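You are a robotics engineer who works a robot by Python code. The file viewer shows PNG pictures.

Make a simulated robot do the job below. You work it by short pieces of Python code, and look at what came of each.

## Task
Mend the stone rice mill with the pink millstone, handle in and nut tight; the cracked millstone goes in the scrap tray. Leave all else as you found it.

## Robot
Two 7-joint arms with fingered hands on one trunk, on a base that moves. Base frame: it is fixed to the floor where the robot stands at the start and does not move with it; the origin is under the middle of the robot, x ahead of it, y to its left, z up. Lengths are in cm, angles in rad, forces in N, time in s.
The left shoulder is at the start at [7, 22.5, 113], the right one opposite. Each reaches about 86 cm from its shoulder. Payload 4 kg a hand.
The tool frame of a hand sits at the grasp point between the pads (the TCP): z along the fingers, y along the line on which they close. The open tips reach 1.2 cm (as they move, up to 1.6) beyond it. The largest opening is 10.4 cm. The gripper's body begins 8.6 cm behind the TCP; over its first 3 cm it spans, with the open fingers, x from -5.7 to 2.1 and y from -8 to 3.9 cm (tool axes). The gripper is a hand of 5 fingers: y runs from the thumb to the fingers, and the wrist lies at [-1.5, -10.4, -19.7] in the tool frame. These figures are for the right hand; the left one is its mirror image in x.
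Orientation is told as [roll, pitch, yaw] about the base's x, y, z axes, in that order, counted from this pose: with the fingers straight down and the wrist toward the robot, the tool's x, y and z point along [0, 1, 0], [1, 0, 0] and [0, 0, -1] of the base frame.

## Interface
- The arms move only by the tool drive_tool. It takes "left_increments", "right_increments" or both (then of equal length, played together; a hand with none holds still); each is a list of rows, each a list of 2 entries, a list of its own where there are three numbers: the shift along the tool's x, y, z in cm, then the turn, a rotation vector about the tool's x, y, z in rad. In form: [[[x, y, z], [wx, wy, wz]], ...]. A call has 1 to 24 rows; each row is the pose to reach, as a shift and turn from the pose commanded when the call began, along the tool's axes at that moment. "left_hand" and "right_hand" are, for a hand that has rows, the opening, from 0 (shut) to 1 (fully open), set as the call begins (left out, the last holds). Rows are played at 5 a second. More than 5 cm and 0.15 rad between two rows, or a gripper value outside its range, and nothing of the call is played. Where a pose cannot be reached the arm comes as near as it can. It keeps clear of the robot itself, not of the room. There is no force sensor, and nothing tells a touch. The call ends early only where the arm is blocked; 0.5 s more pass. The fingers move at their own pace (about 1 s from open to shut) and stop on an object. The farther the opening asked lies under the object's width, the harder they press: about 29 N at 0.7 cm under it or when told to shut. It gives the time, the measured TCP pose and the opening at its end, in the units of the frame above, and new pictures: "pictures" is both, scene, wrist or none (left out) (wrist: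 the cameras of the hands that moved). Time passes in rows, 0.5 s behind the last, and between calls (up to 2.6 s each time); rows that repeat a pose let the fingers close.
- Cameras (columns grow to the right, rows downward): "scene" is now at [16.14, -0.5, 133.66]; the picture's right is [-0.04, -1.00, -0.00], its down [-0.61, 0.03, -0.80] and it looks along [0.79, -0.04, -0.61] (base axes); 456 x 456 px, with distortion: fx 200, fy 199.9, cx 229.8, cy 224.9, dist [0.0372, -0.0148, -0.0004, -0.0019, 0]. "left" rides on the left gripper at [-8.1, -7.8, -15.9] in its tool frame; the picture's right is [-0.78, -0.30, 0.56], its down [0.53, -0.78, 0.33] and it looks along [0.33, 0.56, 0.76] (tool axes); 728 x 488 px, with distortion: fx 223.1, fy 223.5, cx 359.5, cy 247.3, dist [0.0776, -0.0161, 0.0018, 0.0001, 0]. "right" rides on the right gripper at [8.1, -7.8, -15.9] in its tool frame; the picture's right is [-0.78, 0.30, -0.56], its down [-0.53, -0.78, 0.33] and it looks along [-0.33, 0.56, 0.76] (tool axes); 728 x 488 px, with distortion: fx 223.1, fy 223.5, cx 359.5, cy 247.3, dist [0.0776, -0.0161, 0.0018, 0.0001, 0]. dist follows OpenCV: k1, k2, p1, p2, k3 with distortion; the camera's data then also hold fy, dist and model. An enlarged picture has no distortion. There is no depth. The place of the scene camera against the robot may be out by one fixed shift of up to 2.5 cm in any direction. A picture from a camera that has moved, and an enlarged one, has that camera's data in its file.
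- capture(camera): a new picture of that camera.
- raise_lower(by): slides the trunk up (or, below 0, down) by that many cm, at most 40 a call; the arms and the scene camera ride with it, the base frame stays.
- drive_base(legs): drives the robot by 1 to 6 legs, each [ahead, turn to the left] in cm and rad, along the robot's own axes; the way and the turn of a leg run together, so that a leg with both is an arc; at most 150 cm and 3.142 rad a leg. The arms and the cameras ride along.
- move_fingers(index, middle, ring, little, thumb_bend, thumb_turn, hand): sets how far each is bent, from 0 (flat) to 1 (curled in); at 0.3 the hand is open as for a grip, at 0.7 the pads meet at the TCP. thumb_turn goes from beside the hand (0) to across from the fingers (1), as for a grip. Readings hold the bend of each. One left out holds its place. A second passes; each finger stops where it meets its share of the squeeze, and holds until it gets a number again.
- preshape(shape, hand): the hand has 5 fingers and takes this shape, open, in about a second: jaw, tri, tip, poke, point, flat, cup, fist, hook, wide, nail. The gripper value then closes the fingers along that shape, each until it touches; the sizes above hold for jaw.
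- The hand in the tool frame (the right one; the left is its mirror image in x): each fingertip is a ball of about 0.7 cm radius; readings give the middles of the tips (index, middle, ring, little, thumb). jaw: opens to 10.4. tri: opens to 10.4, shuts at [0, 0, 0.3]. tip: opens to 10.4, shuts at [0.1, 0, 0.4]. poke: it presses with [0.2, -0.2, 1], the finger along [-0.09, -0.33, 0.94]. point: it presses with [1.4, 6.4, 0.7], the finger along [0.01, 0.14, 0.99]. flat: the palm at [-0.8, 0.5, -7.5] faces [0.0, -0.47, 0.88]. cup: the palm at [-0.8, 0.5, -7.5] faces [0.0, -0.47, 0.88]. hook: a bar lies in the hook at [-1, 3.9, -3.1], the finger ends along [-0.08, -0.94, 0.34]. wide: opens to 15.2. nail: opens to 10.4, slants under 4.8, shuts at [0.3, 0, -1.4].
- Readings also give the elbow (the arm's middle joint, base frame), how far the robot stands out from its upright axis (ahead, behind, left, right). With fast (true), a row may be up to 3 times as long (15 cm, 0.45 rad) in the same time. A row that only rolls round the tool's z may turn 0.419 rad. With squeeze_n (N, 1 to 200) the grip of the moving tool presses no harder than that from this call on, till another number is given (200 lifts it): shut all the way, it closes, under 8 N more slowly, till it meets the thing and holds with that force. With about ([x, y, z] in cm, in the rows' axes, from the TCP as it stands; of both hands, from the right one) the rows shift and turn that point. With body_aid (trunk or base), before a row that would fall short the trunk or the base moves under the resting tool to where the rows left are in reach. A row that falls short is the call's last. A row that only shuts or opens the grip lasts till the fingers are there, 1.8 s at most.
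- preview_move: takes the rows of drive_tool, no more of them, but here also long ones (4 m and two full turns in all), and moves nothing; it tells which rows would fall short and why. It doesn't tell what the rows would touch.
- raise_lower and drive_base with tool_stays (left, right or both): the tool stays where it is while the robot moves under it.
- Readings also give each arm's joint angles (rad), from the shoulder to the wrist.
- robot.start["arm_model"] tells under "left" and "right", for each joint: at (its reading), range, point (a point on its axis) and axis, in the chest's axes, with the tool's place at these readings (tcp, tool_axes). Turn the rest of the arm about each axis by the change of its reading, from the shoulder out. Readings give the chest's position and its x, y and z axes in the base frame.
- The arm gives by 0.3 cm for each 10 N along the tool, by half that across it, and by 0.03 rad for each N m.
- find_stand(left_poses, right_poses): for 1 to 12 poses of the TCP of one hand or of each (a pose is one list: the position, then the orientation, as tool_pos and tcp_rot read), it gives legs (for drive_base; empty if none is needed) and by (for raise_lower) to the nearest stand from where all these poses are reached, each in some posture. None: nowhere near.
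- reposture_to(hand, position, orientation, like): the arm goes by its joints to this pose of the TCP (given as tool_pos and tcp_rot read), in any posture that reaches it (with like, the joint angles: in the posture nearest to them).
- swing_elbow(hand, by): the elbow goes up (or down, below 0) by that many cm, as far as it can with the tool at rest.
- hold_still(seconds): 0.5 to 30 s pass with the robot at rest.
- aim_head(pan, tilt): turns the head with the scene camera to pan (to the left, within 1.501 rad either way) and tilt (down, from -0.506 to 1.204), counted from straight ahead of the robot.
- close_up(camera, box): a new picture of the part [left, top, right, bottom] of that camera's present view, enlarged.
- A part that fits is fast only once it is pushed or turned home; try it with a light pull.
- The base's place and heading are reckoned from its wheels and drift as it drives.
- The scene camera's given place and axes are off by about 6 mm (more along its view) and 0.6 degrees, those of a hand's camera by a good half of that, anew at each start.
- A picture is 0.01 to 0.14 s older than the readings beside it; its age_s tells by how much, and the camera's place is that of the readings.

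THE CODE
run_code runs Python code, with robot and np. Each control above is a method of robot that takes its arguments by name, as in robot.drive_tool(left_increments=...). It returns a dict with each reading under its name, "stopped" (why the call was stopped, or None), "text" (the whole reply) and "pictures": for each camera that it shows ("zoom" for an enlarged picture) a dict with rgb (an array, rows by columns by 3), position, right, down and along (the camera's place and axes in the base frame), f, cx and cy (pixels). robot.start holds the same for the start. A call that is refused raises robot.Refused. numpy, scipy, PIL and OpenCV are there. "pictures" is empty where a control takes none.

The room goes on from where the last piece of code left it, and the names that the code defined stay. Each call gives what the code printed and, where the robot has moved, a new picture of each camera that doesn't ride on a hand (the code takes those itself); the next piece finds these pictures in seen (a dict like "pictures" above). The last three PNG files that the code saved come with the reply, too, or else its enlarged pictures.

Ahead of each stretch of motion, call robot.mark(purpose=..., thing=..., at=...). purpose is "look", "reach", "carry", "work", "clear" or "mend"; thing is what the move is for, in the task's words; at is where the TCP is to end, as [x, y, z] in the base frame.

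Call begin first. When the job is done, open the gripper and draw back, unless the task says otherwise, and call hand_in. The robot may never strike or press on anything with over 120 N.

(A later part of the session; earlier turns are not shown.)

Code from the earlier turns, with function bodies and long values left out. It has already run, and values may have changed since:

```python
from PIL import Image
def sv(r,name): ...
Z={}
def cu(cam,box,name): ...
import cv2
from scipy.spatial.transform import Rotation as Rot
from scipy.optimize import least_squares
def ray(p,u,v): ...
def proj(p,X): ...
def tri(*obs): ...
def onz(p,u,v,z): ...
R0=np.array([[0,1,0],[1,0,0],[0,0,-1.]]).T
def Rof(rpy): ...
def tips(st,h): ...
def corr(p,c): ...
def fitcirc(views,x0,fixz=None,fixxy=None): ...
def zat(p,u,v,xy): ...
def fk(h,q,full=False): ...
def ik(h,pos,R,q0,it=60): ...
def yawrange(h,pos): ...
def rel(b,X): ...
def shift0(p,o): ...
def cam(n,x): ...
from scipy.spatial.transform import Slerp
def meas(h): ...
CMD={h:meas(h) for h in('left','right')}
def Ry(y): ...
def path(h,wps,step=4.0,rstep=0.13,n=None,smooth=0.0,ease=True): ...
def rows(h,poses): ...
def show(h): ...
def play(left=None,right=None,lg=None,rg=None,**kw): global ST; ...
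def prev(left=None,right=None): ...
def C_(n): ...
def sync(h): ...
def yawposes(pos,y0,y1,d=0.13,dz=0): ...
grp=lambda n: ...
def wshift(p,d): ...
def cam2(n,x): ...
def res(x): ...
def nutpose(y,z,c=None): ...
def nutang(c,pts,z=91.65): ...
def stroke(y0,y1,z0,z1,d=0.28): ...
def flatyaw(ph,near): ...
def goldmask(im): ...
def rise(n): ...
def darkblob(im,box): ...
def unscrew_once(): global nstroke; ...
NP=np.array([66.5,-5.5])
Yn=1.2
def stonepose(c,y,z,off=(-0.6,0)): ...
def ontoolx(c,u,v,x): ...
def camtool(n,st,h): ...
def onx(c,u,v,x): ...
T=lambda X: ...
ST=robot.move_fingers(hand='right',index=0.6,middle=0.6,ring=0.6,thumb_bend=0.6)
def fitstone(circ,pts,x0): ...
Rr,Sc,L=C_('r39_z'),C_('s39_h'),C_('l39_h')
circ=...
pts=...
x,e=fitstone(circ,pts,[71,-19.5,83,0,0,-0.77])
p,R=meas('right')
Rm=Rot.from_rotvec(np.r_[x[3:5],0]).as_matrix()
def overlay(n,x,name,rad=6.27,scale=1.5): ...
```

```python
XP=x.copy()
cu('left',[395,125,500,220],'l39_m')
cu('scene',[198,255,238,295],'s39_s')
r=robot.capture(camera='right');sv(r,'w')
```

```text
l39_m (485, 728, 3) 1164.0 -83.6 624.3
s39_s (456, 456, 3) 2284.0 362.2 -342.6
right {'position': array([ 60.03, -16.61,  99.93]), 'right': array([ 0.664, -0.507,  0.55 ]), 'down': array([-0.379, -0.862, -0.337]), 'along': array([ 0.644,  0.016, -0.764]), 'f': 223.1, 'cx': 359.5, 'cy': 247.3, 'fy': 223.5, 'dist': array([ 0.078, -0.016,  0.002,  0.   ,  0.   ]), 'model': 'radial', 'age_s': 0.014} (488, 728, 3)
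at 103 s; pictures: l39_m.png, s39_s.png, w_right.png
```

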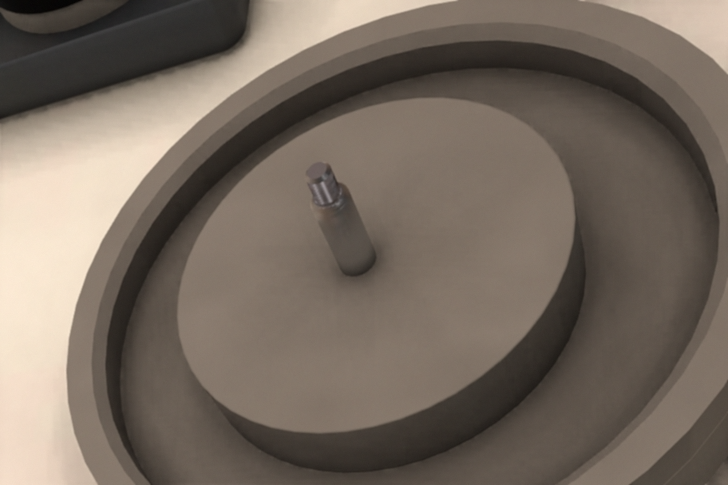

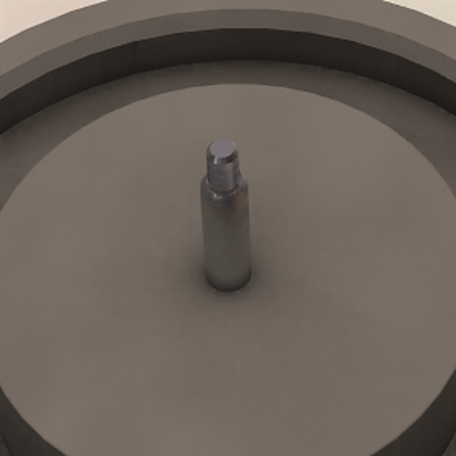

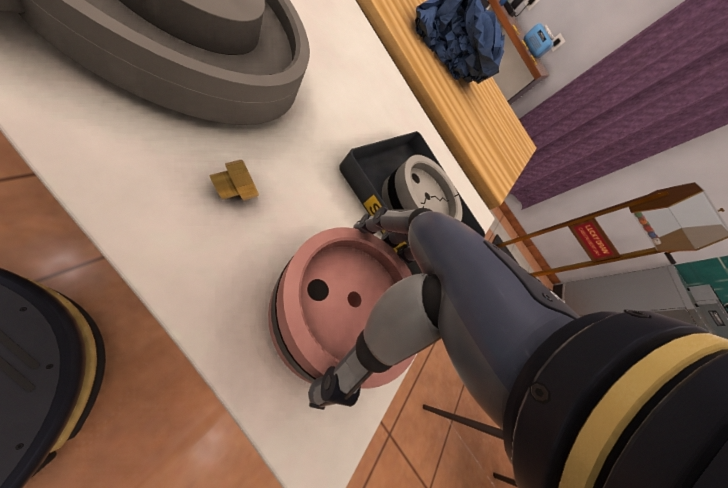

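```python
STUD,e=tri((C_('l39_m'),318,170.5),(C_('s39_s'),222,149));print(STUD,e)
BED,e=fitcirc([(C_('l39_m'),[(178,320),(200,245),(270,160),(350,112),(430,98),(510,118),(560,165),(575,220),(545,300),(470,380),(400,420),(320,433),(240,415),(195,375)]),(C_('s39_m'),[(103,235),(130,165),(225,128),(320,165),(352,230),(320,303),(230,336),(140,308)])],[73.3,12.5,85.2,6.3]);print(BED,e)
p,R=meas('right')
hole_t=R.T@(XP[:3]-p)
Rl=Rot.from_rotvec(-np.r_[XP[3:5],0]).as_matrix()@R
def holepose(X,R_): return (np.array(X,float)-R_@hole_t,R_)
sync('right')
wp=[holepose([71,-18,88],Rl),holepose([72,-6,94],Rl),holepose([STUD[0]-0.3,6,94.6],Rl),holepose([STUD[0],STUD[1],94.3],Rl)]
ps=path('right',wp,step=2.9,smooth=1.0);print(len(ps),Rot.from_matrix(Rl@R0.T).as_euler('xyz'))
prev(right=ps+[holepose([STUD[0],STUD[1],88.5],Rl)])
```

```text
[73.29  12.547 89.863] [0.009 0.009]
[73.306 12.586 85.011  6.35 ] 0.25241034488384617
14 [ 0.087 -0.054  0.553]
every row is in reach
right fingertips at the last pose, as now bent (base frame): [[77.7, 17.5, 89.4], [79.3, 15.0, 88.5], [79.7, 13.1, 88.7], [82.5, 12.0, 92.4], [67.1, 9.3, 88.9]]
at 103 s; pictures: scene
```

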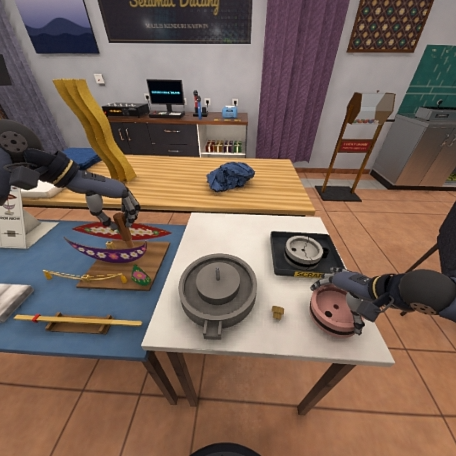

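```python
play(right=ps)
print(ST['right_fingertips'],ST['right_bend'])
cu('right',[232,195,410,410],'r40')
cu('scene',[182,232,258,308],'s40')
cu('left',[375,85,510,220],'l40')
```

```text
t 106.7 rows 14 stopped None
right pos [73.24 13.1  94.79] rot [0.083, -0.053, 0.553] err [-0.096  0.111 -0.049] [-0.004 -0.002 -0.   ] w 11.75 q [1.616, 0.513, -1.606, 1.943, 0.983, -1.18, 1.239] elbow [64.91, -26.71, 114.14]
["right joints allow a turn about the tool's z of: [2.269, -3.665]"]
[[1.78, 6.02, 0.11], [-1.44, 6.08, 0.56], [-3.33, 5.5, 0.21], [-5.39, 7.53, -3.63], [0.26, -7.19, -0.4]] [0.31, 0.28, 0.33, 0.0, 0.0, 0.96]
r40 (485, 728, 3) 520.4 450.4 121.0
s40 (456, 456, 3) 1203.2 286.4 -42.2
l40 (485, 728, 3) 829.7 64.6 584.1
at 107 s; pictures: scene, r40.png, s40.png, l40.png
```

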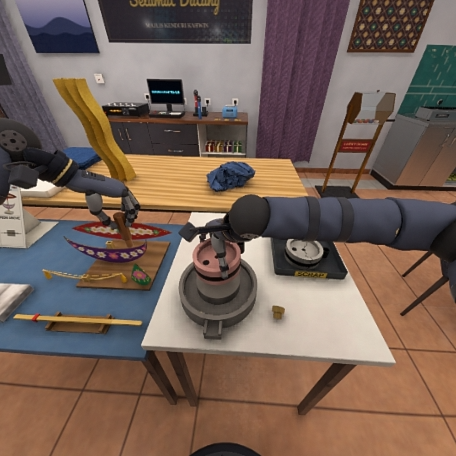

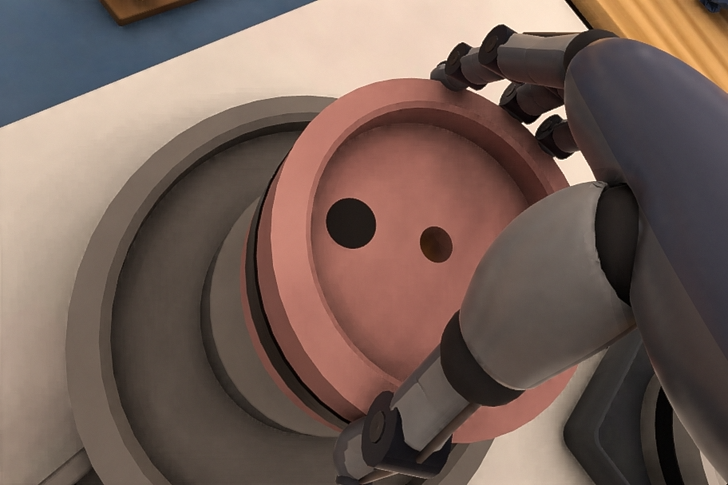

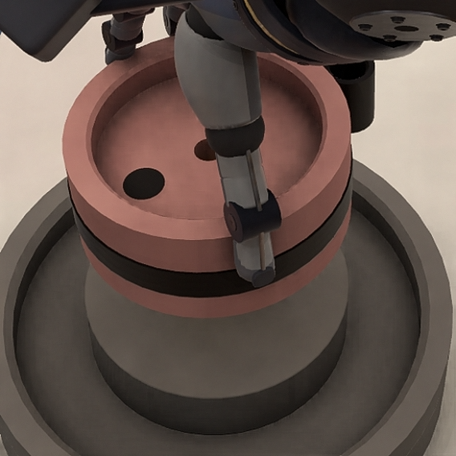

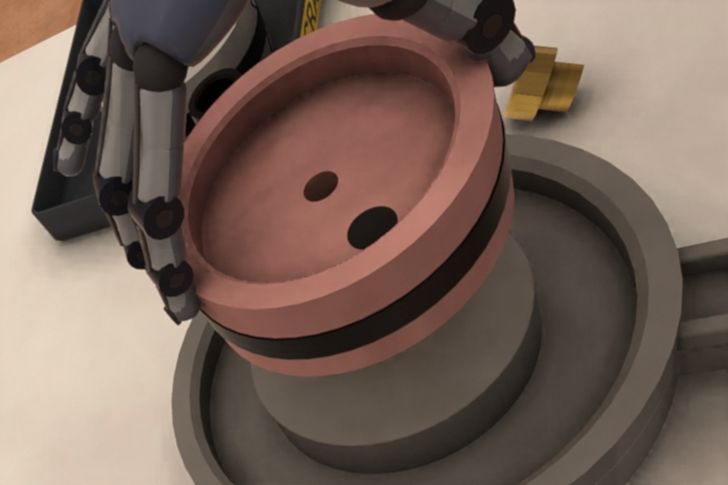

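```python
from scipy.ndimage import map_coordinates,gaussian_filter
def refine(n,uv,w=5):
    im=gaussian_filter(Z[n]['rgb'].astype(float),(0.8,0.8,0));uv=np.array(uv,float);out=[]
    for u,v in uv:
        best=None
        ys,xs=np.mgrid[-w:w+1,-w:w+1]
        gx=np.stack([map_coordinates(im[...,k],[v+ys,u+xs+.5],order=1)-map_coordinates(im[...,k],[v+ys,u+xs-.5],order=1) for k in range(3)])
        gy=np.stack([map_coordinates(im[...,k],[v+ys+.5,u+xs],order=1)-map_coordinates(im[...,k],[v+ys-.5,u+xs],order=1) for k in range(3)])
        M=np.array([[(gx*gx).sum(),(gx*gy).sum()],[(gx*gy).sum(),(gy*gy).sum()]]);nn=np.linalg.eigh(M)[1][:,1]
        t=np.arange(-w-1,w+1.01,0.25);g=0
        for s in(-2,0,2):
            pr=np.stack([map_coordinates(im[...,k],[v+t*nn[1]+s*nn[0],u+t*nn[0]-s*nn[1]],order=1) for k in range(3)]);g=g+np.gradient(pr,axis=1)
        g=np.linalg.norm(g,axis=0)*np.exp(-t**2/(2*(w*0.9)**2));k=np.argmax(g);sl=slice(max(0,k-4),k+5);tt=(t[sl]*g[sl]**3).sum()/(g[sl]**3).sum()
        out.append((u+tt*nn[0],v+tt*nn[1]))
    return out
A={'r40':dict(top=[(405,78),(360,88),(320,111),(292,150),(273,205),(274,260),(290,315),(325,375),(355,405),(480,440),(520,429),(555,400),(573,372),(490,97),(560,170)],bot=[(241,265),(245,315),(270,370),(305,412)],bed=[(235,222),(215,265),(210,310),(220,360),(255,405),(300,432)],basin=[(300,97),(220,111),(140,165),(85,250),(67,350),(78,430)]),
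's40':dict(top=[(63,145),(72,105),(95,75),(150,45),(72,182),(110,218),(170,236),(210,239),(310,207),(340,170),(351,125),(335,80)],bot=[(90,262),(130,298),(180,315),(220,317),(280,300),(325,265),(348,225)],bed=[(85,300),(100,345),(150,385),(215,399),(280,385),(325,350),(347,300)],basin=[(20,225),(50,187),(400,200),(435,250),(452,320)]),
'l40':dict(top=[(200,298),(250,310),(320,299),(400,256),(460,195),(490,130),(492,80),(215,100),(270,55),(340,20)],bot=[(230,345),(270,371),(320,375),(390,358),(450,316),(495,255),(512,205)],bed=[(255,390),(290,430),(350,445),(420,428),(490,378),(528,315),(530,265)],basin=[(174,420),(183,350),(560,143),(630,170),(672,230),(682,300),(670,380),(630,455)])}
def fitboth(A,hpts,x0,useb=True):
    A2={n:{k:refine(n,v,4) for k,v in d.items()} for n,d in A.items()};ns=list(A)
    def cams(x):
        out={}
        for i,n in enumerate(ns):
            c=dict(C_(n));c['position']=c['position']+x[12+3*i:15+3*i];out[n]=c
        return out
    def f(x):
        Rm=Rot.from_rotvec(np.r_[x[3:5],0]).as_matrix();e=[];cs=cams(x)
        rt,rb,rbed,hb=x[8:12]
        for n in ns:
            c=cs[n]
            for k,r,h in(('top',rt,1.42),('bot',rb,hb)):
                for u,v in A2[n].get(k,[]):
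                    o,d=ray(c,u,v);o=Rm.T@(o-x[:3]);d=Rm.T@d;q=o+d*(h-o[2])/d[2];e.append((np.hypot(q[0],q[1])-r)/0.05)
            for u,v in A2[n].get('bed',[]):
                q=onz(c,u,v,x[7]);e.append((np.hypot(q[0]-x[5],q[1]-x[6])-rbed)/0.05)
        for n,u,v in hpts:
            o,d=ray(cs[n],u,v);X=x[:3]-o;e+=list((X-d*(X@d))/0.04)
        e+=list(x[12:]/0.12)+[(rt-6.25)/0.1,(rb-6.25)/0.1,(rbed-6.3)/0.1,(hb+3.3)/0.15]
        return np.array(e)
    s=least_squares(f,np.r_[x0,73.3,12.55,85.1,6.25,6.25,6.3,-3.3,np.zeros(3*len(ns))],loss='soft_l1');x=s.x
    Rm=Rot.from_rotvec(np.r_[x[3:5],0]).as_matrix();bot=x[:3]+Rm@[0,0,x[11]]
    print('hole',x[:3],'tilt deg',np.degrees(x[3:5]),'bed',x[5:8],'radii',x[8:12],'camshift',x[12:],'rms',np.sqrt(np.mean(s.fun**2)))
    print('bottom hole - bed centre',bot-x[5:8]);return x,bot
xf,bot=fitboth(A,[('r40',436,244.5),('l40',321,186)],[73.3,12.5,94.3,0,0])
```

```text
hole [73.106 12.583 94.353] tilt deg [-2.246 -0.428] bed [73.208 12.558 85.085] radii [ 6.182  6.148  6.375 -3.591] camshift [ 0.095  0.02   0.074 -0.027 -0.005 -0.061 -0.053 -0.014 -0.009] rms 0.7284798399645576
bottom hole - bed centre [-0.075 -0.115  5.68 ]
at 107 s; pictures: none, as the robot has not moved
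```

```python
p0,R_=CMD['right'];pm,Rm_=meas('right')
bl=Rm_.T@(bot-pm)
dR=Rot.from_rotvec(np.radians([1.9,0.35,0])).as_matrix();R2=dR@R_
b0=p0+R_@bl+[0.08,0.11,0]
def bp(dz): return (b0+[0,0,-dz]-R2@bl,R2)
play(right=[bp(d) for d in (0.3,0.8,1.4,2.0,2.6,3.2)])
print(ST['right_fingertips'],ST['right_bend'])
cu('right',[232,195,410,410],'r41')
cu('scene',[182,232,258,308],'s41')
cu('left',[375,85,510,220],'l41')
```

```text
t 108.4 rows 6 stopped None
right pos [73.27 12.99 91.45] rot [0.113, -0.064, 0.548] err [-0.171  0.025 -0.207] [-0.006 -0.001 -0.003] w 11.76 q [1.545, 0.532, -1.632, 1.946, 0.894, -1.117, 1.271] elbow [64.78, -27.41, 112.45]
["right joints allow a turn about the tool's z of: [2.094, -3.665]"]
[[1.83, 5.9, 0.07], [-1.44, 6.08, 0.56], [-3.33, 5.5, 0.21], [-5.39, 7.53, -3.63], [0.26, -7.19, -0.4]] [0.31, 0.28, 0.33, 0.0, 0.01, 0.96]
r41 (485, 728, 3) 520.4 450.4 121.0
s41 (456, 456, 3) 1203.2 286.4 -42.2
l41 (485, 728, 3) 829.7 64.6 584.1
at 108 s; pictures: scene, r41.png, s41.png, l41.png
```

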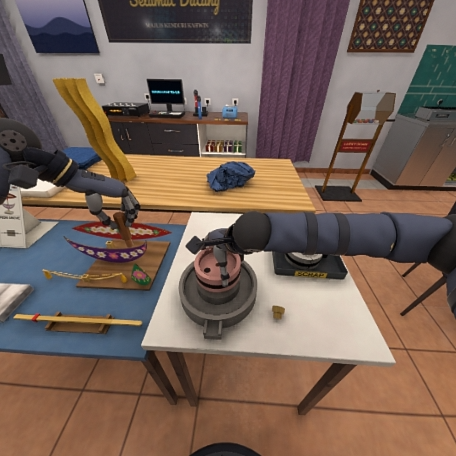

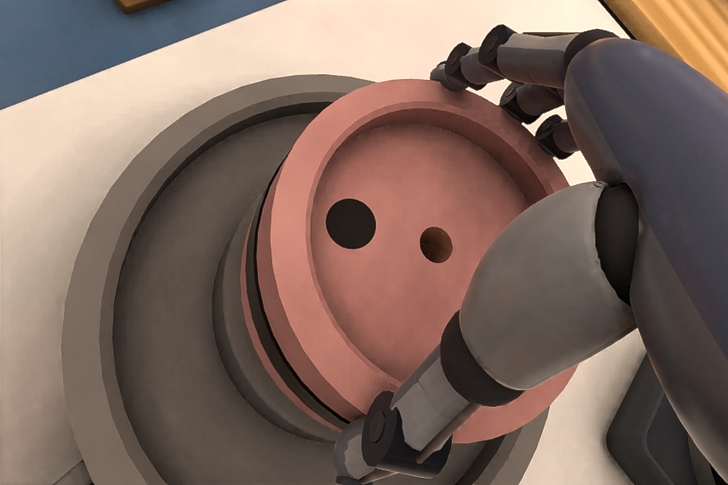

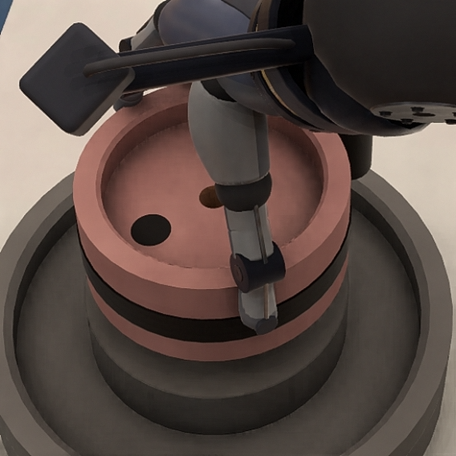

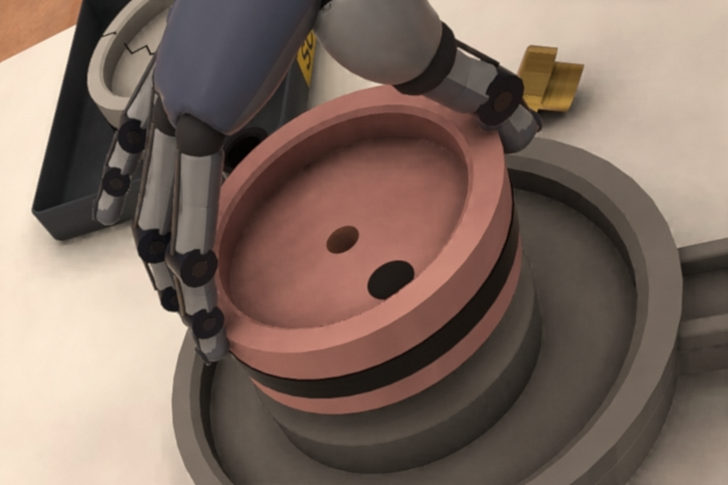

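```python
play(right=[bp(d) for d in (3.9,4.7,5.3,5.7,6.0)])
print(ST['right_fingertips'],ST['right_bend'])
cu('right',[232,195,410,410],'r42')
cu('scene',[182,232,258,308],'s42')
cu('left',[375,85,510,220],'l42')
```

```text
t 109.6 rows 5 stopped None
right pos [73.23 12.88 89.02] rot [0.114, -0.065, 0.553] err [-0.211 -0.085  0.163] [-0.005 -0.002  0.002] w 11.69 q [1.487, 0.532, -1.653, 1.936, 0.822, -1.089, 1.288] elbow [64.47, -27.02, 110.34]
["right joints allow a turn about the tool's z of: [2.094, -3.665]"]
[[1.83, 5.9, 0.07], [-1.44, 6.08, 0.56], [-3.33, 5.5, 0.21], [-5.39, 7.53, -3.63], [0.26, -7.19, -0.4]] [0.31, 0.28, 0.33, 0.0, 0.01, 0.96]
r42 (485, 728, 3) 520.4 450.4 121.0
s42 (456, 456, 3) 1203.2 286.4 -42.2
l42 (485, 728, 3) 829.7 64.6 584.1
at 110 s; pictures: scene, r42.png, s42.png, l42.png
```

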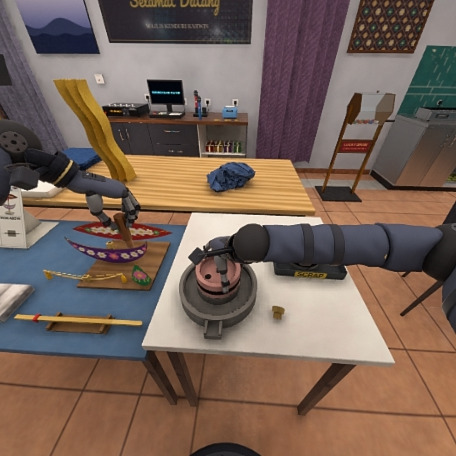

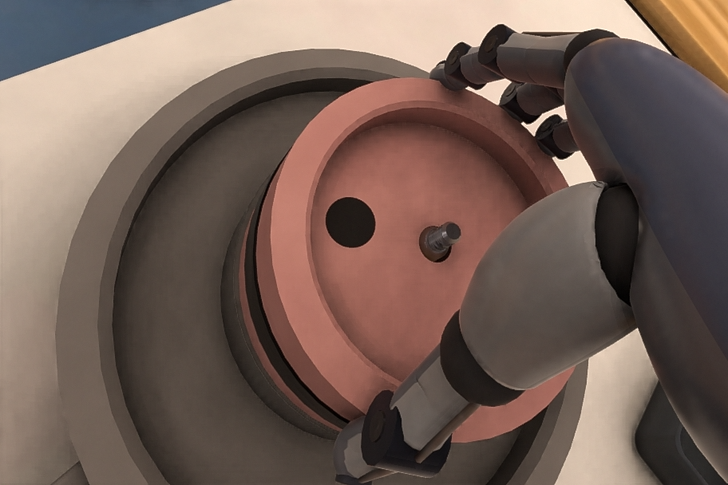

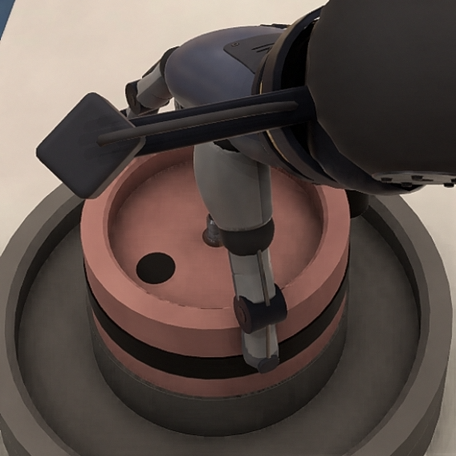

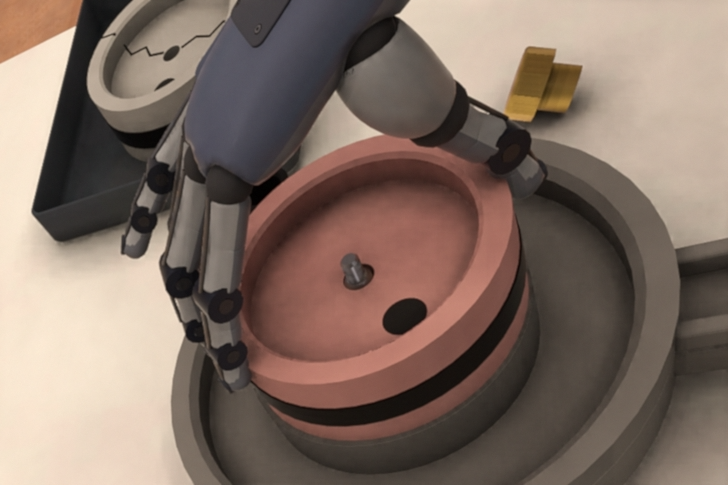

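```python
robot.mark(purpose='clear',thing='pink millstone',at=[73,12,94])
ST=robot.preshape(shape='wide',hand='right');show('right');print(ST['right_fingertips'])
sync('right');p0,R_=CMD['right']
play(right=path('right',[(p0+[0,-0.3,4.5],Rof([0.05,-0.03,0.6]))],step=2.4))
robot.mark(purpose='reach',thing='nut',at=[66.5,-5.5,81])
play(right=path('right',[([70,3,94],Ry(0.95)),([NP[0],NP[1],90],Ry(Yn)),([NP[0],NP[1],84],Ry(Yn))],step=4.2,smooth=1.0),rg=0.34)
print(ST['right_fingertips'])
cu('right',[270,220,400,350],'r43')
cu('scene',[255,280,325,350],'s43')
cu('scene',[178,240,266,328],'s43_m')
```

```text
right pos [73.39 12.86 88.66] rot [0.112, -0.064, 0.551] err [-0.051 -0.105 -0.197] [-0.007 -0.002 -0.001] w 13.35 q [1.485, 0.531, -1.67, 1.932, 0.81, -1.08, 1.297] elbow [64.26, -27.4, 111.07]
[[1.58, 6.84, -0.42], [-1.32, 7.4, -0.18], [-3.2, 7.2, -0.51], [-5.15, 7.71, -3.66], [0.48, -8.02, -1.09]]
t 112.2 rows 2 stopped None
right pos [73.35 12.75 93.14] rot [0.055, -0.033, 0.596] err [-0.04  0.19 -0.02] [ 0.006  0.    -0.004] w 15.15 q [1.581, 0.513, -1.627, 1.92, 0.97, -1.152, 1.178] elbow [65.11, -26.61, 113.86]
["right joints allow a turn about the tool's z of: [2.269, -3.491]"]
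t 114.3 rows 8 stopped None
right pos [66.37 -5.24 83.99] rot [-0.002, -0.003, 1.2] err [-0.13  0.26 -0.01] [ 0.002 -0.003 -0.   ] w 4.76 q [1.457, 1.143, -1.789, 2.197, 1.25, -0.695, 0.141] elbow [53.9, -44.19, 111.13]
["right joints allow a turn about the tool's z of: [2.443, -3.316]"]
[[0.63, 2.82, 0.37], [-1.13, 3.04, 0.35], [-2.65, 3.32, 0.04], [-4.28, 3.49, -1.23], [0.08, -3.15, 0.27]]
r43 (485, 728, 3) 847.2 455.2 103.1
s43 (456, 456, 3) 1312.1 -164.8 -357.8
s43_m (456, 456, 3) 1038.6 267.9 -76.8
at 114 s; pictures: scene, r43.png, s43.png, s43_m.png
```

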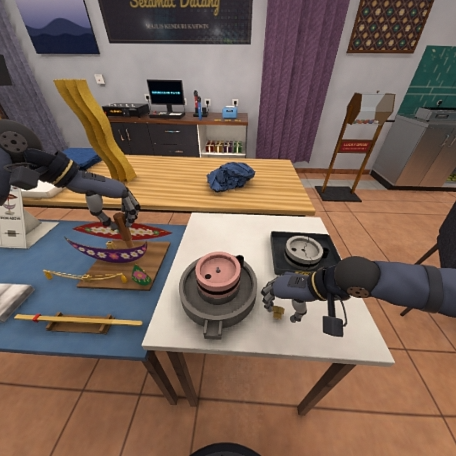

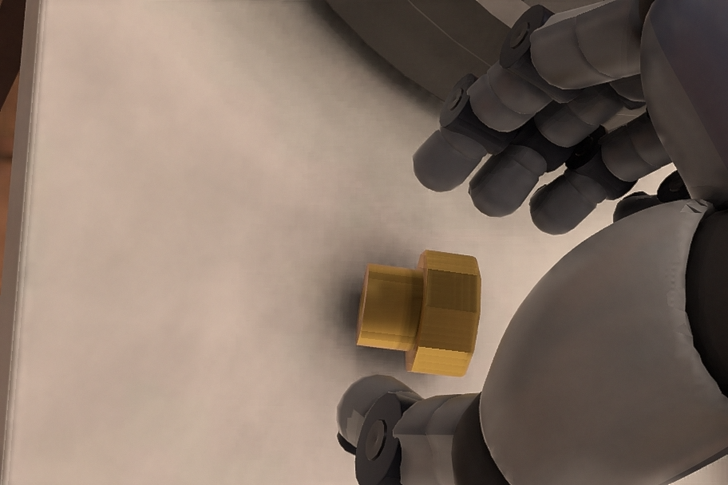

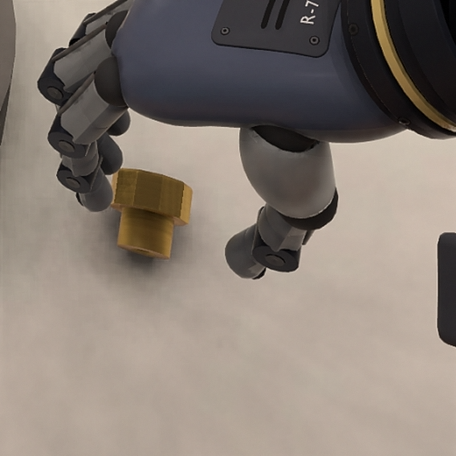

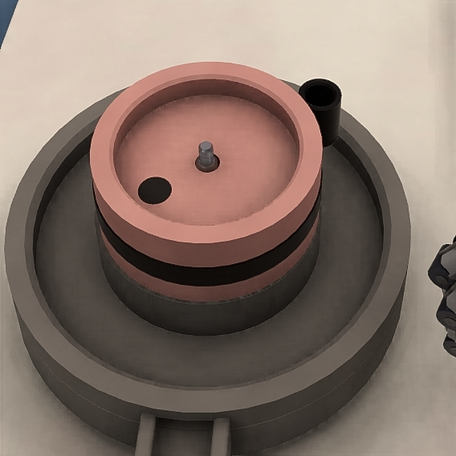

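```python
cu('right',[305,272,365,332],'r43n')
cu('scene',[264,298,292,326],'s43n')
cu('left',[470,60,540,130],'l43n')
```

```text
r43n (485, 728, 3) 1835.5 564.3 -201.7
s43n (456, 456, 3) 3101.1 -515.8 -1113.8
l43n (485, 728, 3) 1629.6 -646.0 1300.5
at 114 s; pictures: r43n.png, s43n.png, l43n.png
```

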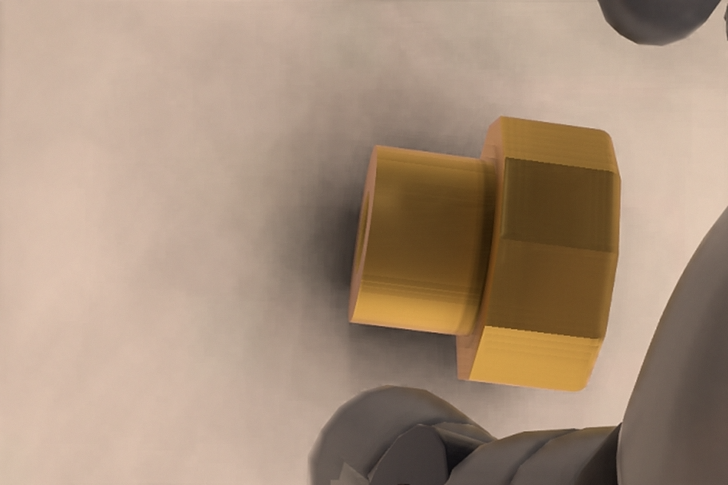

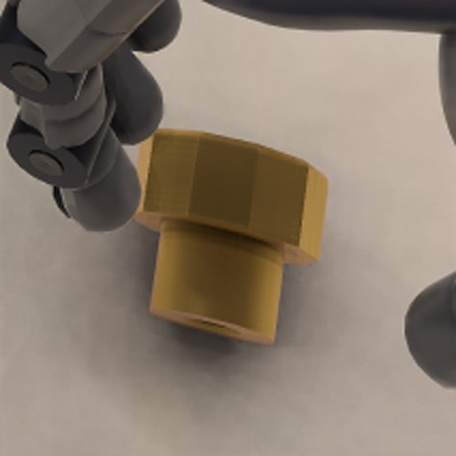

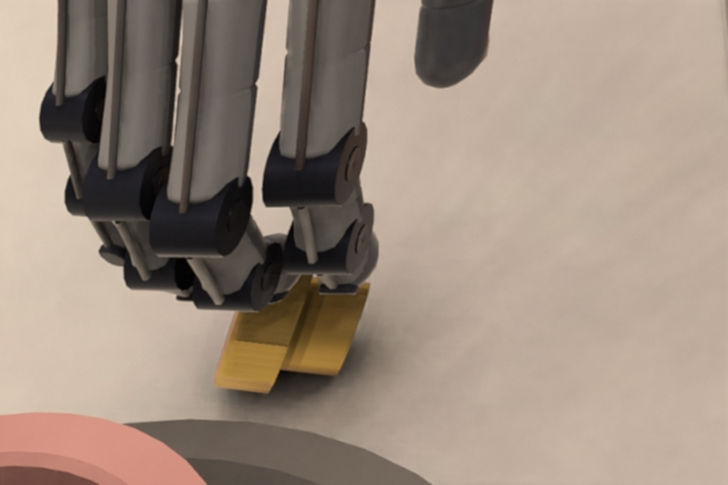

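```python
from scipy.spatial import ConvexHull
def nutmodel(x,dims=(1.66,1.4,1.07,1.62)):
    # x: head-centre xyz, rotvec (local z = head -> neck)
    rh,hh,rn,hn=dims;Rm=Rot.from_rotvec(x[3:6]).as_matrix()
    a=np.arange(10)*np.pi/5;b=np.arange(40)*np.pi/20
    ring=lambda a,r,z:np.stack([r*np.cos(a),r*np.sin(a),z+0*a],1)
    H=np.vstack([ring(a,rh-0.1,-hh/2),ring(a,rh,-hh/2+0.1),ring(a,rh,hh/2)]);N=np.vstack([ring(b,rn,hh/2),ring(b,rn,hh/2+hn)])
    return H@Rm.T+x[:3],N@Rm.T+x[:3]
def outline(n,excl=(),k=3,smin=105):
    im=Z[n]['rgb'];hsv=cv2.cvtColor(im,cv2.COLOR_RGB2HSV)
    m=((hsv[...,0]>11)&(hsv[...,0]<30)&(hsv[...,1]>smin)&(hsv[...,2]>35)).astype(np.uint8)
    m=cv2.morphologyEx(m,cv2.MORPH_OPEN,np.ones((3,3),np.uint8))
    for x0,y0,x1,y1 in excl[:0]: m[y0:y1,x0:x1]=0
    return m
def contour(n,seed,excl=(),k=4,smin=105):
    m=outline(n,smin=smin);nn,l=cv2.connectedComponents(m);m=(l==l[seed[1],seed[0]]).astype(np.uint8)
    c=max(cv2.findContours(m,cv2.RETR_EXTERNAL,cv2.CHAIN_APPROX_NONE)[0],key=len)[:,0,:].astype(float)
    for x0,y0,x1,y1 in excl: c=c[~((c[:,0]>=x0)&(c[:,0]<=x1)&(c[:,1]>=y0)&(c[:,1]<=y1))]
    return c[::max(1,len(c)//60)]
def sd(pts,c):
    h=ConvexHull(pts);return (c@h.equations[:,:2].T+h.equations[:,2]).max(1)
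def fitnut(views,x0,dims=None,csig=0.12,verts=()):
    ns=list(views)
    def f(x):
        dm=x[6:10] if dims is None else dims
        H,N=nutmodel(x,dm);e=[]
        for i,n in enumerate(ns):
            c=dict(C_(n));c['position']=c['position']+x[10+3*i:13+3*i]
            sc=np.linalg.norm(x[:3]-c['position'])/c['f']
            e+=list((np.minimum(sd(proj(c,H),views[n]),sd(proj(c,N),views[n]))+0.5)*sc/0.04)
        return np.r_[e,(x[6:10]-[1.66,1.4,1.07,1.62])/0.1,x[10:]/csig*2]
    s=least_squares(f,np.r_[x0,1.66,1.4,1.07,1.62,np.zeros(3*len(ns))],loss='soft_l1',diff_step=None,x_scale=0.1)
    return s.x,s.cost
def drawnut(n,x,i,name,dims=None):
    c=dict(C_(n));c['position']=c['position']+x[10+3*i:13+3*i];im=Z[n]['rgb'].copy()
    for Pn in nutmodel(x,x[6:10] if dims is None else dims):
        for u,v in proj(c,Pn): cv2.circle(im,(int(round(u)),int(round(v))),2,(0,255,0),-1)
    return im
views={'r43n':contour('r43n',(430,240)),'s43n':contour('s43n',(220,270),[(120,125,152,225)]),'l42':contour('l42',(535,85)),'r39_h':contour('r39_h',(98,40))}
def Rz2(a,spin):
    a=np.array(a,float)/np.linalg.norm(a);xx=np.cross([0,0,1],a);xx/=np.linalg.norm(xx)
    return Rot.from_matrix(np.stack([xx,np.cross(a,xx),a],1))*Rot.from_euler('z',spin)
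best=[fitnut(views,np.r_[67.5,-5.5,79.6,Rz2([-0.9,0.1,-0.35],s).as_rotvec()]) for s in (0,0.31)]
for xn,c in best:
    Rm=Rot.from_rotvec(xn[3:6]).as_matrix();a=Rm[:,2];print(c,xn[:3],'axis',a,'from vertical',np.degrees(np.arccos(-a[2])),'dir',np.degrees(np.arctan2(a[1],a[0])),xn[6:10],xn[10:])
xn=min(best,key=lambda t:t[1])[0];H,N=nutmodel(xn,xn[6:10]);print('lowest',H[:,2].min(),N[:,2].min());print(H[20:]-xn[:3])
Image.fromarray(drawnut('r43n',xn,0,'')).save('o1.png');Image.fromarray(drawnut('s43n',xn,1,'')).save('o2.png')
```

```text
61.35615970822633 [69.469 -5.312 79.784] axis [-0.918  0.106 -0.382] from vertical 67.52127577920064 dir 173.4178721383063 [1.696 1.456 1.101 1.496] [-0.156  0.157  0.008 -0.058 -0.052 -0.004  0.127 -0.048  0.101  0.063  0.022 -0.152]
61.357758167478444 [69.469 -5.312 79.783] axis [-0.918  0.106 -0.382] from vertical 67.52314347740655 dir 173.42191573926345 [1.696 1.456 1.101 1.496] [-0.156  0.157  0.008 -0.059 -0.052 -0.004  0.127 -0.048  0.1    0.064  0.022 -0.154]
lowest 77.95789956523186 77.91631152328192
[[-0.962 -1.575 -0.032]
 [-1.261 -1.061  0.83 ]
 [-1.335 -0.112  1.269]
 [-1.154  0.909  1.117]
 [-0.787  1.612  0.432]
 [-0.375  1.729 -0.525]
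 [-0.075  1.215 -1.387]
 [-0.002  0.266 -1.826]
 [-0.183 -0.755 -1.674]
 [-0.55  -1.458 -0.989]]
at 114 s; pictures: o1.png, o2.png
```

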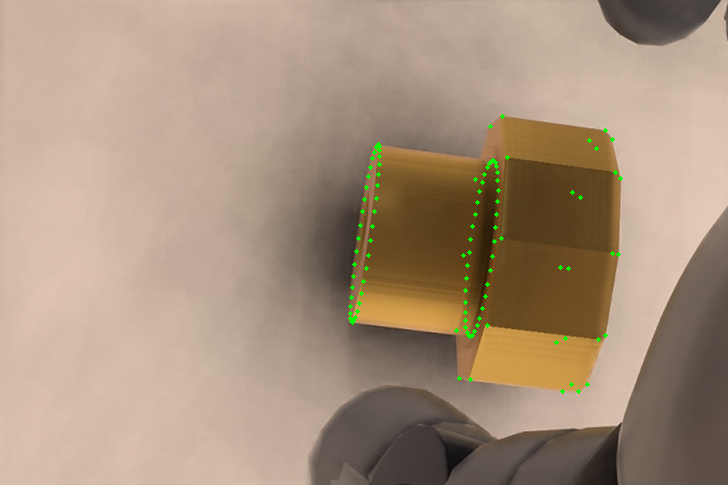

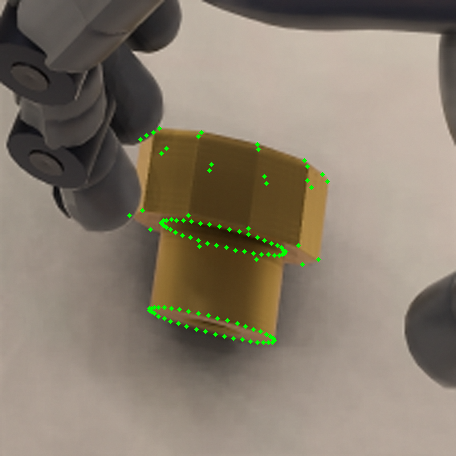

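```python
robot.mark(purpose='mend',thing='nut',at=[69.7,-5.4,80.1])
ST=robot.preshape(shape='tip',hand='right');show('right');print(ST['right_fingertips'],ST['right_bend'])
NH=np.array([69.58,-5.43,79.85]);yawn=np.radians(83.4)
def Rtilt(yaw,th): return Ry(yaw)@Rot.from_rotvec([0,th,0]).as_matrix()
th1=np.radians(22)
Rp=Rtilt(yawn,th1);print(Rp[:,2])
sync('right')
tp=NH-Rp@[0.1,0,0.33]
prev(right=[(tp-Rp[:,2]*2.5,Rp),(tp,Rp)])
```

```text
right pos [66.36 -5.23 84.03] rot [-0.002, -0.005, 1.2] err [-0.14  0.27  0.03] [ 0.004 -0.004 -0.   ] w 9.56 q [1.457, 1.143, -1.789, 2.197, 1.248, -0.695, 0.145] elbow [53.9, -44.19, 111.13]
[[-0.05, 5.41, 0.34], [-0.94, -0.4, -4.47], [-2.53, -0.68, -5.33], [-3.66, -0.84, -5.62], [0.05, -5.88, 0.18]] [0.33, 0.92, 0.93, 0.93, 0.33, 0.97]
[-0.372  0.043 -0.927]
every row is in reach
right fingertips at the last pose, as now bent (base frame): [[70.3, -0.3, 79.7], [72.4, -6.2, 84.0], [74.1, -6.8, 84.1], [75.3, -7.2, 84.0], [69.1, -11.5, 79.9]]
at 115 s; pictures: scene
```

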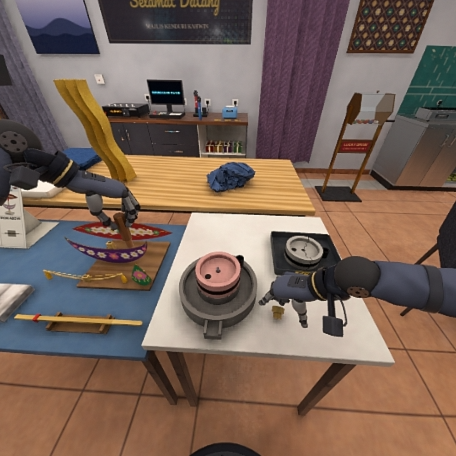

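```python
th1=np.radians(34);Rp=Rtilt(yawn,th1)
tp=NH-Rp@[0.03,0,0.3]
ps=path('right',[(tp-Rp[:,2]*2.6+[0,0,0.6],Rtilt(yawn-0.03,th1*0.85)),(tp,Rp)],step=1.6,rstep=0.135,smooth=0.5)
prev(right=ps)
play(right=ps,rg=0.48)
print(ST['right_fingertips'])
cu('right',[290,225,390,325],'r44n')
cu('scene',[258,292,298,332],'s44n')
cu('left',[470,60,540,130],'l44n')
```

```text
every row is in reach
right fingertips at the last pose, as now bent (base frame): [[70.2, -0.3, 79.7], [73.1, -6.3, 83.3], [74.8, -6.9, 83.1], [76.0, -7.3, 82.7], [69.0, -11.5, 79.9]]
t 117.4 rows 8 stopped None
right pos [69.78 -5.6  80.12] rot [0.595, 0.002, 1.452] err [ 0.009 -0.148  0.038] [-0.002  0.002 -0.004] w 4.84 q [1.257, 0.855, -1.648, 1.421, 2.321, -1.138, -0.808] elbow [59.03, -37.19, 106.46]
["right joints allow a turn about the tool's z of: [3.84, -1.222]"]
[[-0.06, 3.04, 0.38], [-0.9, -0.39, -4.73], [-2.52, -0.71, -5.47], [-3.59, -0.79, -6.26], [0.04, -3.3, 0.28]]
r44n (485, 728, 3) 1094.5 458.5 109.2
s44n (456, 456, 3) 2293.5 -322.1 -763.9
l44n (485, 728, 3) 1629.6 -646.0 1300.5
at 117 s; pictures: scene, r44n.png, s44n.png, l44n.png
```

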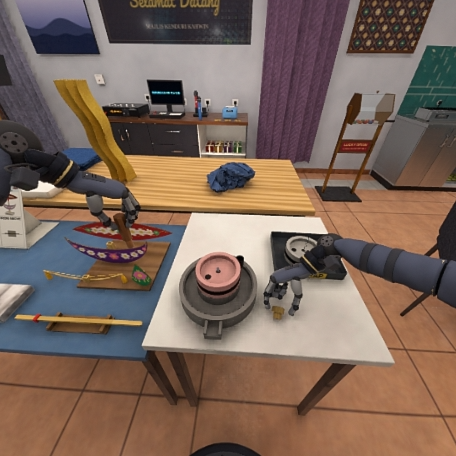

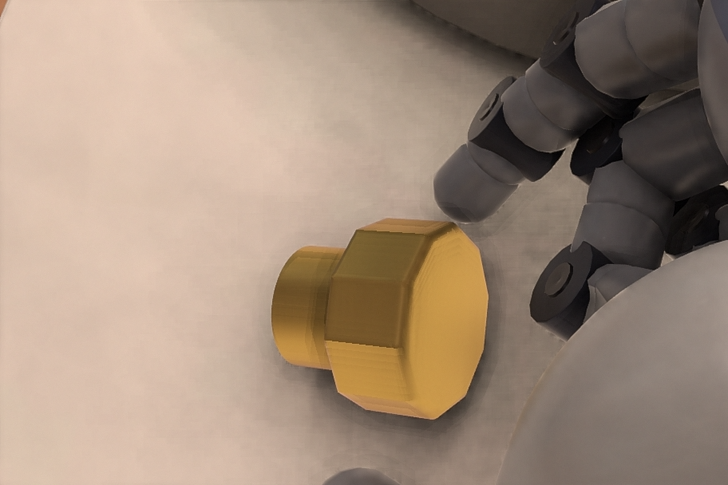

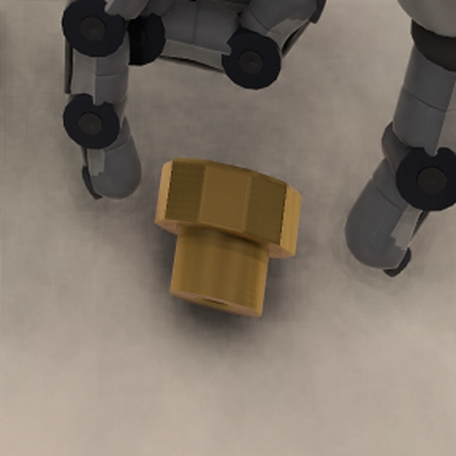

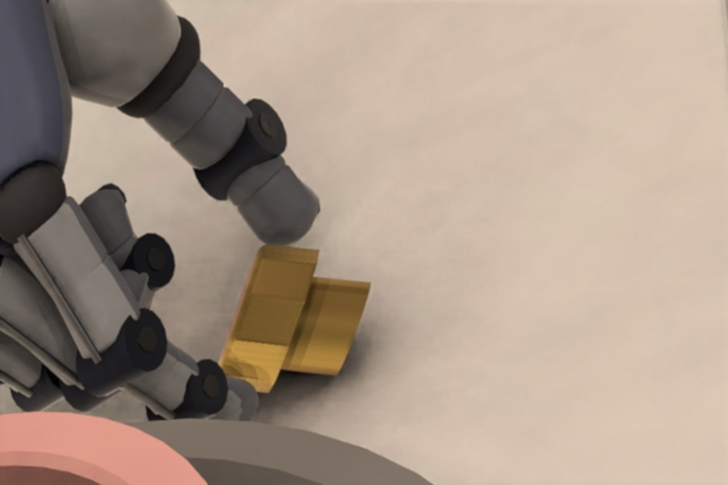

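```python
DIM=xn[6:10].copy()
views={'r44n':contour('r44n',(380,300)),'s44n':contour('s44n',(220,270)),'l44n':contour('l44n',(320,330),[(215,335,262,400)])}
x2,c=fitnut(views,xn[:6],DIM);print(c,x2[:3],x2[10:])
Rn=Rot.from_rotvec(x2[3:6]).as_matrix();print(Rn[:,2])
def sc(n,i): c=dict(C_(n));c['position']=c['position']+x2[10+3*i:13+3*i];return c
ti,e=tri((sc('r44n',0),466,192),(sc('s44n',1),116,172));tt,e2=tri((sc('r44n',0),360,499),(sc('s44n',1),376,237),(sc('l44n',2),285,213))
print(ti,e,tt,e2,tips(ST,'right')[[0,4]])
a=Rn[:,2];yv=np.cross(a,[0,0,1]);yv/=np.linalg.norm(yv);b=np.cross(yv,a);B=np.stack([a,yv,b])
print('axial,side,up: index',B@(ti-x2[:3]),'thumb',B@(tt-x2[:3]))
print('by readings',(tips(ST,'right')[[0,4]]+x2[10:13]-x2[:3])@B.T)
print((nutmodel(x2,DIM)[0][20:]-x2[:3])@B.T)
```

```text
23.662513986511946 [69.386 -5.275 79.878] [ 0.002  0.179 -0.076 -0.098 -0.009 -0.003  0.087 -0.081  0.089]
[-0.917  0.108 -0.385]
[69.89  -2.552 79.822] [0.021 0.021] [69.166 -8.695 80.097] [0.118 0.154 0.064] [[69.978 -2.563 79.766]
 [69.2   -8.855 79.917]]
axial,side,up: index [-0.147  2.763 -0.122] thumb [-0.25  -3.422  0.134]
by readings [[-0.161  2.941 -0.271]
 [-0.182 -3.398 -0.116]]
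[[ 0.728 -1.674  0.273]
 [ 0.728 -1.194  1.204]
 [ 0.728 -0.258  1.676]
 [ 0.728  0.777  1.507]
 [ 0.728  1.514  0.763]
 [ 0.728  1.674 -0.273]
 [ 0.728  1.194 -1.204]
 [ 0.728  0.258 -1.676]
 [ 0.728 -0.777 -1.507]
 [ 0.728 -1.514 -0.763]]
at 117 s; pictures: none, as the robot has not moved
```

```python
ax=np.cross(yv,b);dR=Rot.from_rotvec(ax*np.radians(8)).as_matrix()
p0,R_=CMD['right'];c0=p0+R_@[0,-0.1,0.33]
R2=dR@R_;c1=c0+a*0.2+yv*0.25+b*0.05
play(right=[(c1-R2@[0,-0.1,0.33],R2)])
play(right=[CMD['right']],rg=0.0,squeeze_n=18)
print(ST['right_fingertips'])
cu('right',[290,225,390,325],'r45n')
cu('scene',[258,292,298,332],'s45n')
cu('left',[470,60,540,130],'l45n')
```

```text
t 118.1 rows 1 stopped None
right pos [69.84 -5.4  80.05] rot [0.585, -0.133, 1.509] err [ 0.25  -0.194 -0.012] [ 0.004 -0.005 -0.001] w 4.84 q [1.189, 0.853, -1.58, 1.377, 2.398, -1.176, -0.977] elbow [58.6, -37.29, 104.93]
["right joints allow a turn about the tool's z of: [4.014, -1.222]"]
t 119.6 rows 1 stopped None
right pos [69.83 -5.41 80.03] rot [0.587, -0.132, 1.505] err [ 0.24  -0.204 -0.032] [ 0.003 -0.003 -0.005] w 3.05 q [1.189, 0.853, -1.581, 1.377, 2.396, -1.176, -0.974] elbow [58.6, -37.29, 104.93]
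["right joints allow a turn about the tool's z of: [4.014, -1.222]"]
[[0.12, 2.14, 0.39], [-0.89, -0.47, -4.98], [-2.49, -0.71, -5.77], [-3.52, -0.81, -6.4], [-0.02, -2.08, 0.29]]
r45n (485, 728, 3) 1094.5 458.5 109.2
s45n (456, 456, 3) 2293.5 -322.1 -763.9
l45n (485, 728, 3) 1629.6 -646.0 1300.5
at 120 s; pictures: scene, r45n.png, s45n.png, l45n.png
```

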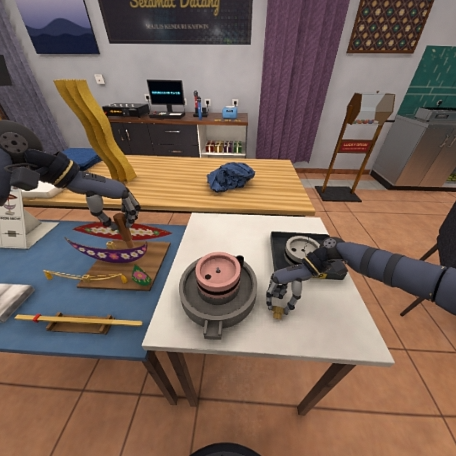

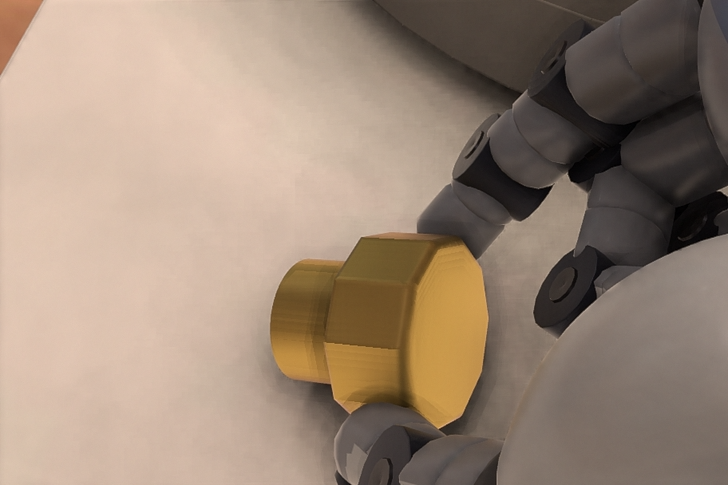

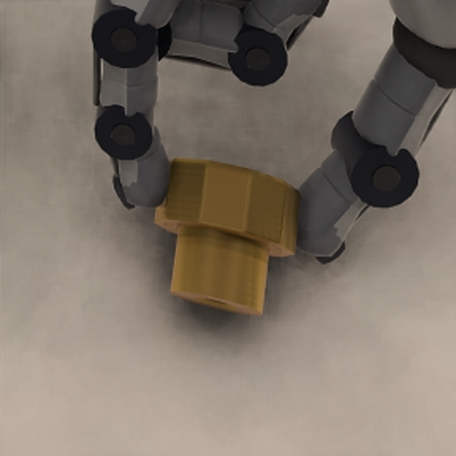

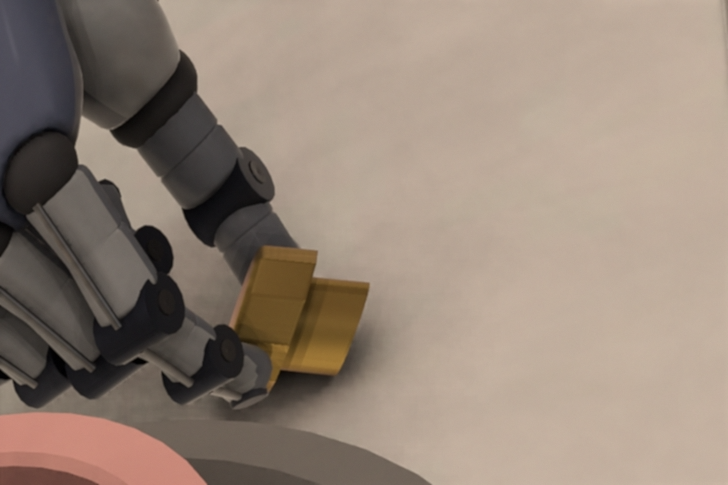

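```python
views={'r45n':contour('r45n',(380,300),[(405,225,480,262),(335,395,455,440)]),'s45n':contour('s45n',(220,270),[(150,150,175,212),(290,185,310,250)]),'l45n':contour('l45n',(320,330),[(215,320,280,400)])}
x3,c=fitnut(views,x2[:6],DIM);print(c,x3[:3],x3[10:])
p,R=meas('right');Rn=Rot.from_rotvec(x3[3:6]).as_matrix()
a_t=R.T@Rn[:,2];mouth_t=R.T@(x3[:3]-x3[10:13]-p)+a_t*(DIM[1]/2+DIM[3]);print(a_t,mouth_t)
def upright(yaw):
    v=np.cross(a_t,[0,0,1.]);return Ry(yaw)@Rot.from_rotvec(v/np.linalg.norm(v)*np.arccos(a_t[2])).as_matrix()
def mouthpose(X,yaw): R_=upright(yaw);return (np.array(X,float)-R_@mouth_t,R_)
print(upright(2.4)@a_t)
sync('right');p0,R_=CMD['right']
Rmid=Slerp([0,1],Rot.from_matrix([R_,upright(2.4)]))
wp=[(p0+[0,-0.3,3],Rmid(0.1).as_matrix()),(np.array([69.8,-3,92.5]),Rmid(0.5).as_matrix()),(mouthpose([73,8,92.2],2.4)[0],Rmid(0.9).as_matrix()),mouthpose([STUD[0],STUD[1],90.8],2.4)]
ps=path('right',wp,step=3.4,rstep=0.135,smooth=0.8);print(len(ps))
prev(right=ps+[mouthpose([STUD[0],STUD[1],89],y) for y in (2.4,2.0,1.6,1.2)])
```

```text
21.230512780848382 [69.519 -5.29  79.816] [-0.07   0.157 -0.082 -0.012 -0.018  0.006  0.192 -0.05   0.061]
[ 0.55  -0.014  0.835] [ 1.352 -0.099  2.092]
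[ 0.  0. -1.]
12
every row is in reach
right fingertips at the last pose, as now bent (base frame): [[74.0, 14.6, 91.0], [71.1, 13.0, 96.0], [71.8, 12.4, 97.6], [72.4, 12.0, 98.7], [72.5, 10.7, 91.1]]
at 120 s; pictures: scene
```

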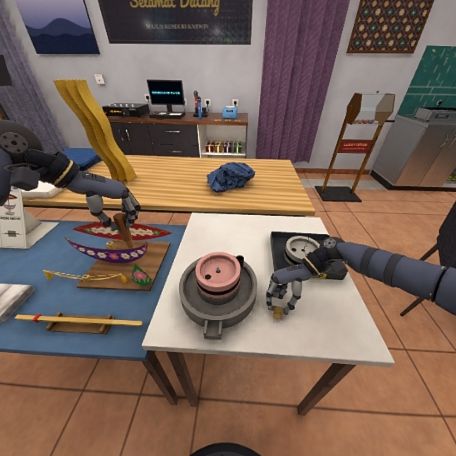

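```python
robot.mark(purpose='carry',thing='nut',at=list(map(float,mouthpose([STUD[0],STUD[1],89],2.4)[0])))
play(right=ps)
print(ST['right_fingertips'])
cu('right',[270,225,390,335],'r46n')
cu('scene',[197,245,237,285],'s46n')
cu('left',[402,118,466,182],'l46n')
```

```text
t 122.5 rows 12 stopped None
right pos [73.1  12.61 93.38] rot [-0.578, -0.019, 2.408] err [-0.128  0.035  0.088] [0.    0.007 0.004] w 2.82 q [1.417, 0.635, -1.45, 1.702, 1.957, -0.901, -1.508] elbow [63.44, -30.52, 109.55]
["right joints allow a turn about the tool's z of: [0.698, -3.665]"]
[[0.07, 2.11, 0.29], [-0.96, -0.21, -5.84], [-2.47, -0.41, -6.47], [-3.7, -0.61, -7.05], [-0.02, -2.08, 0.29]]
r46n (485, 728, 3) 998.4 493.6 99.2
s46n (456, 456, 3) 2284.0 373.6 -229.1
l46n (485, 728, 3) 1740.3 -204.7 984.4
at 123 s; pictures: scene, r46n.png, s46n.png, l46n.png
```

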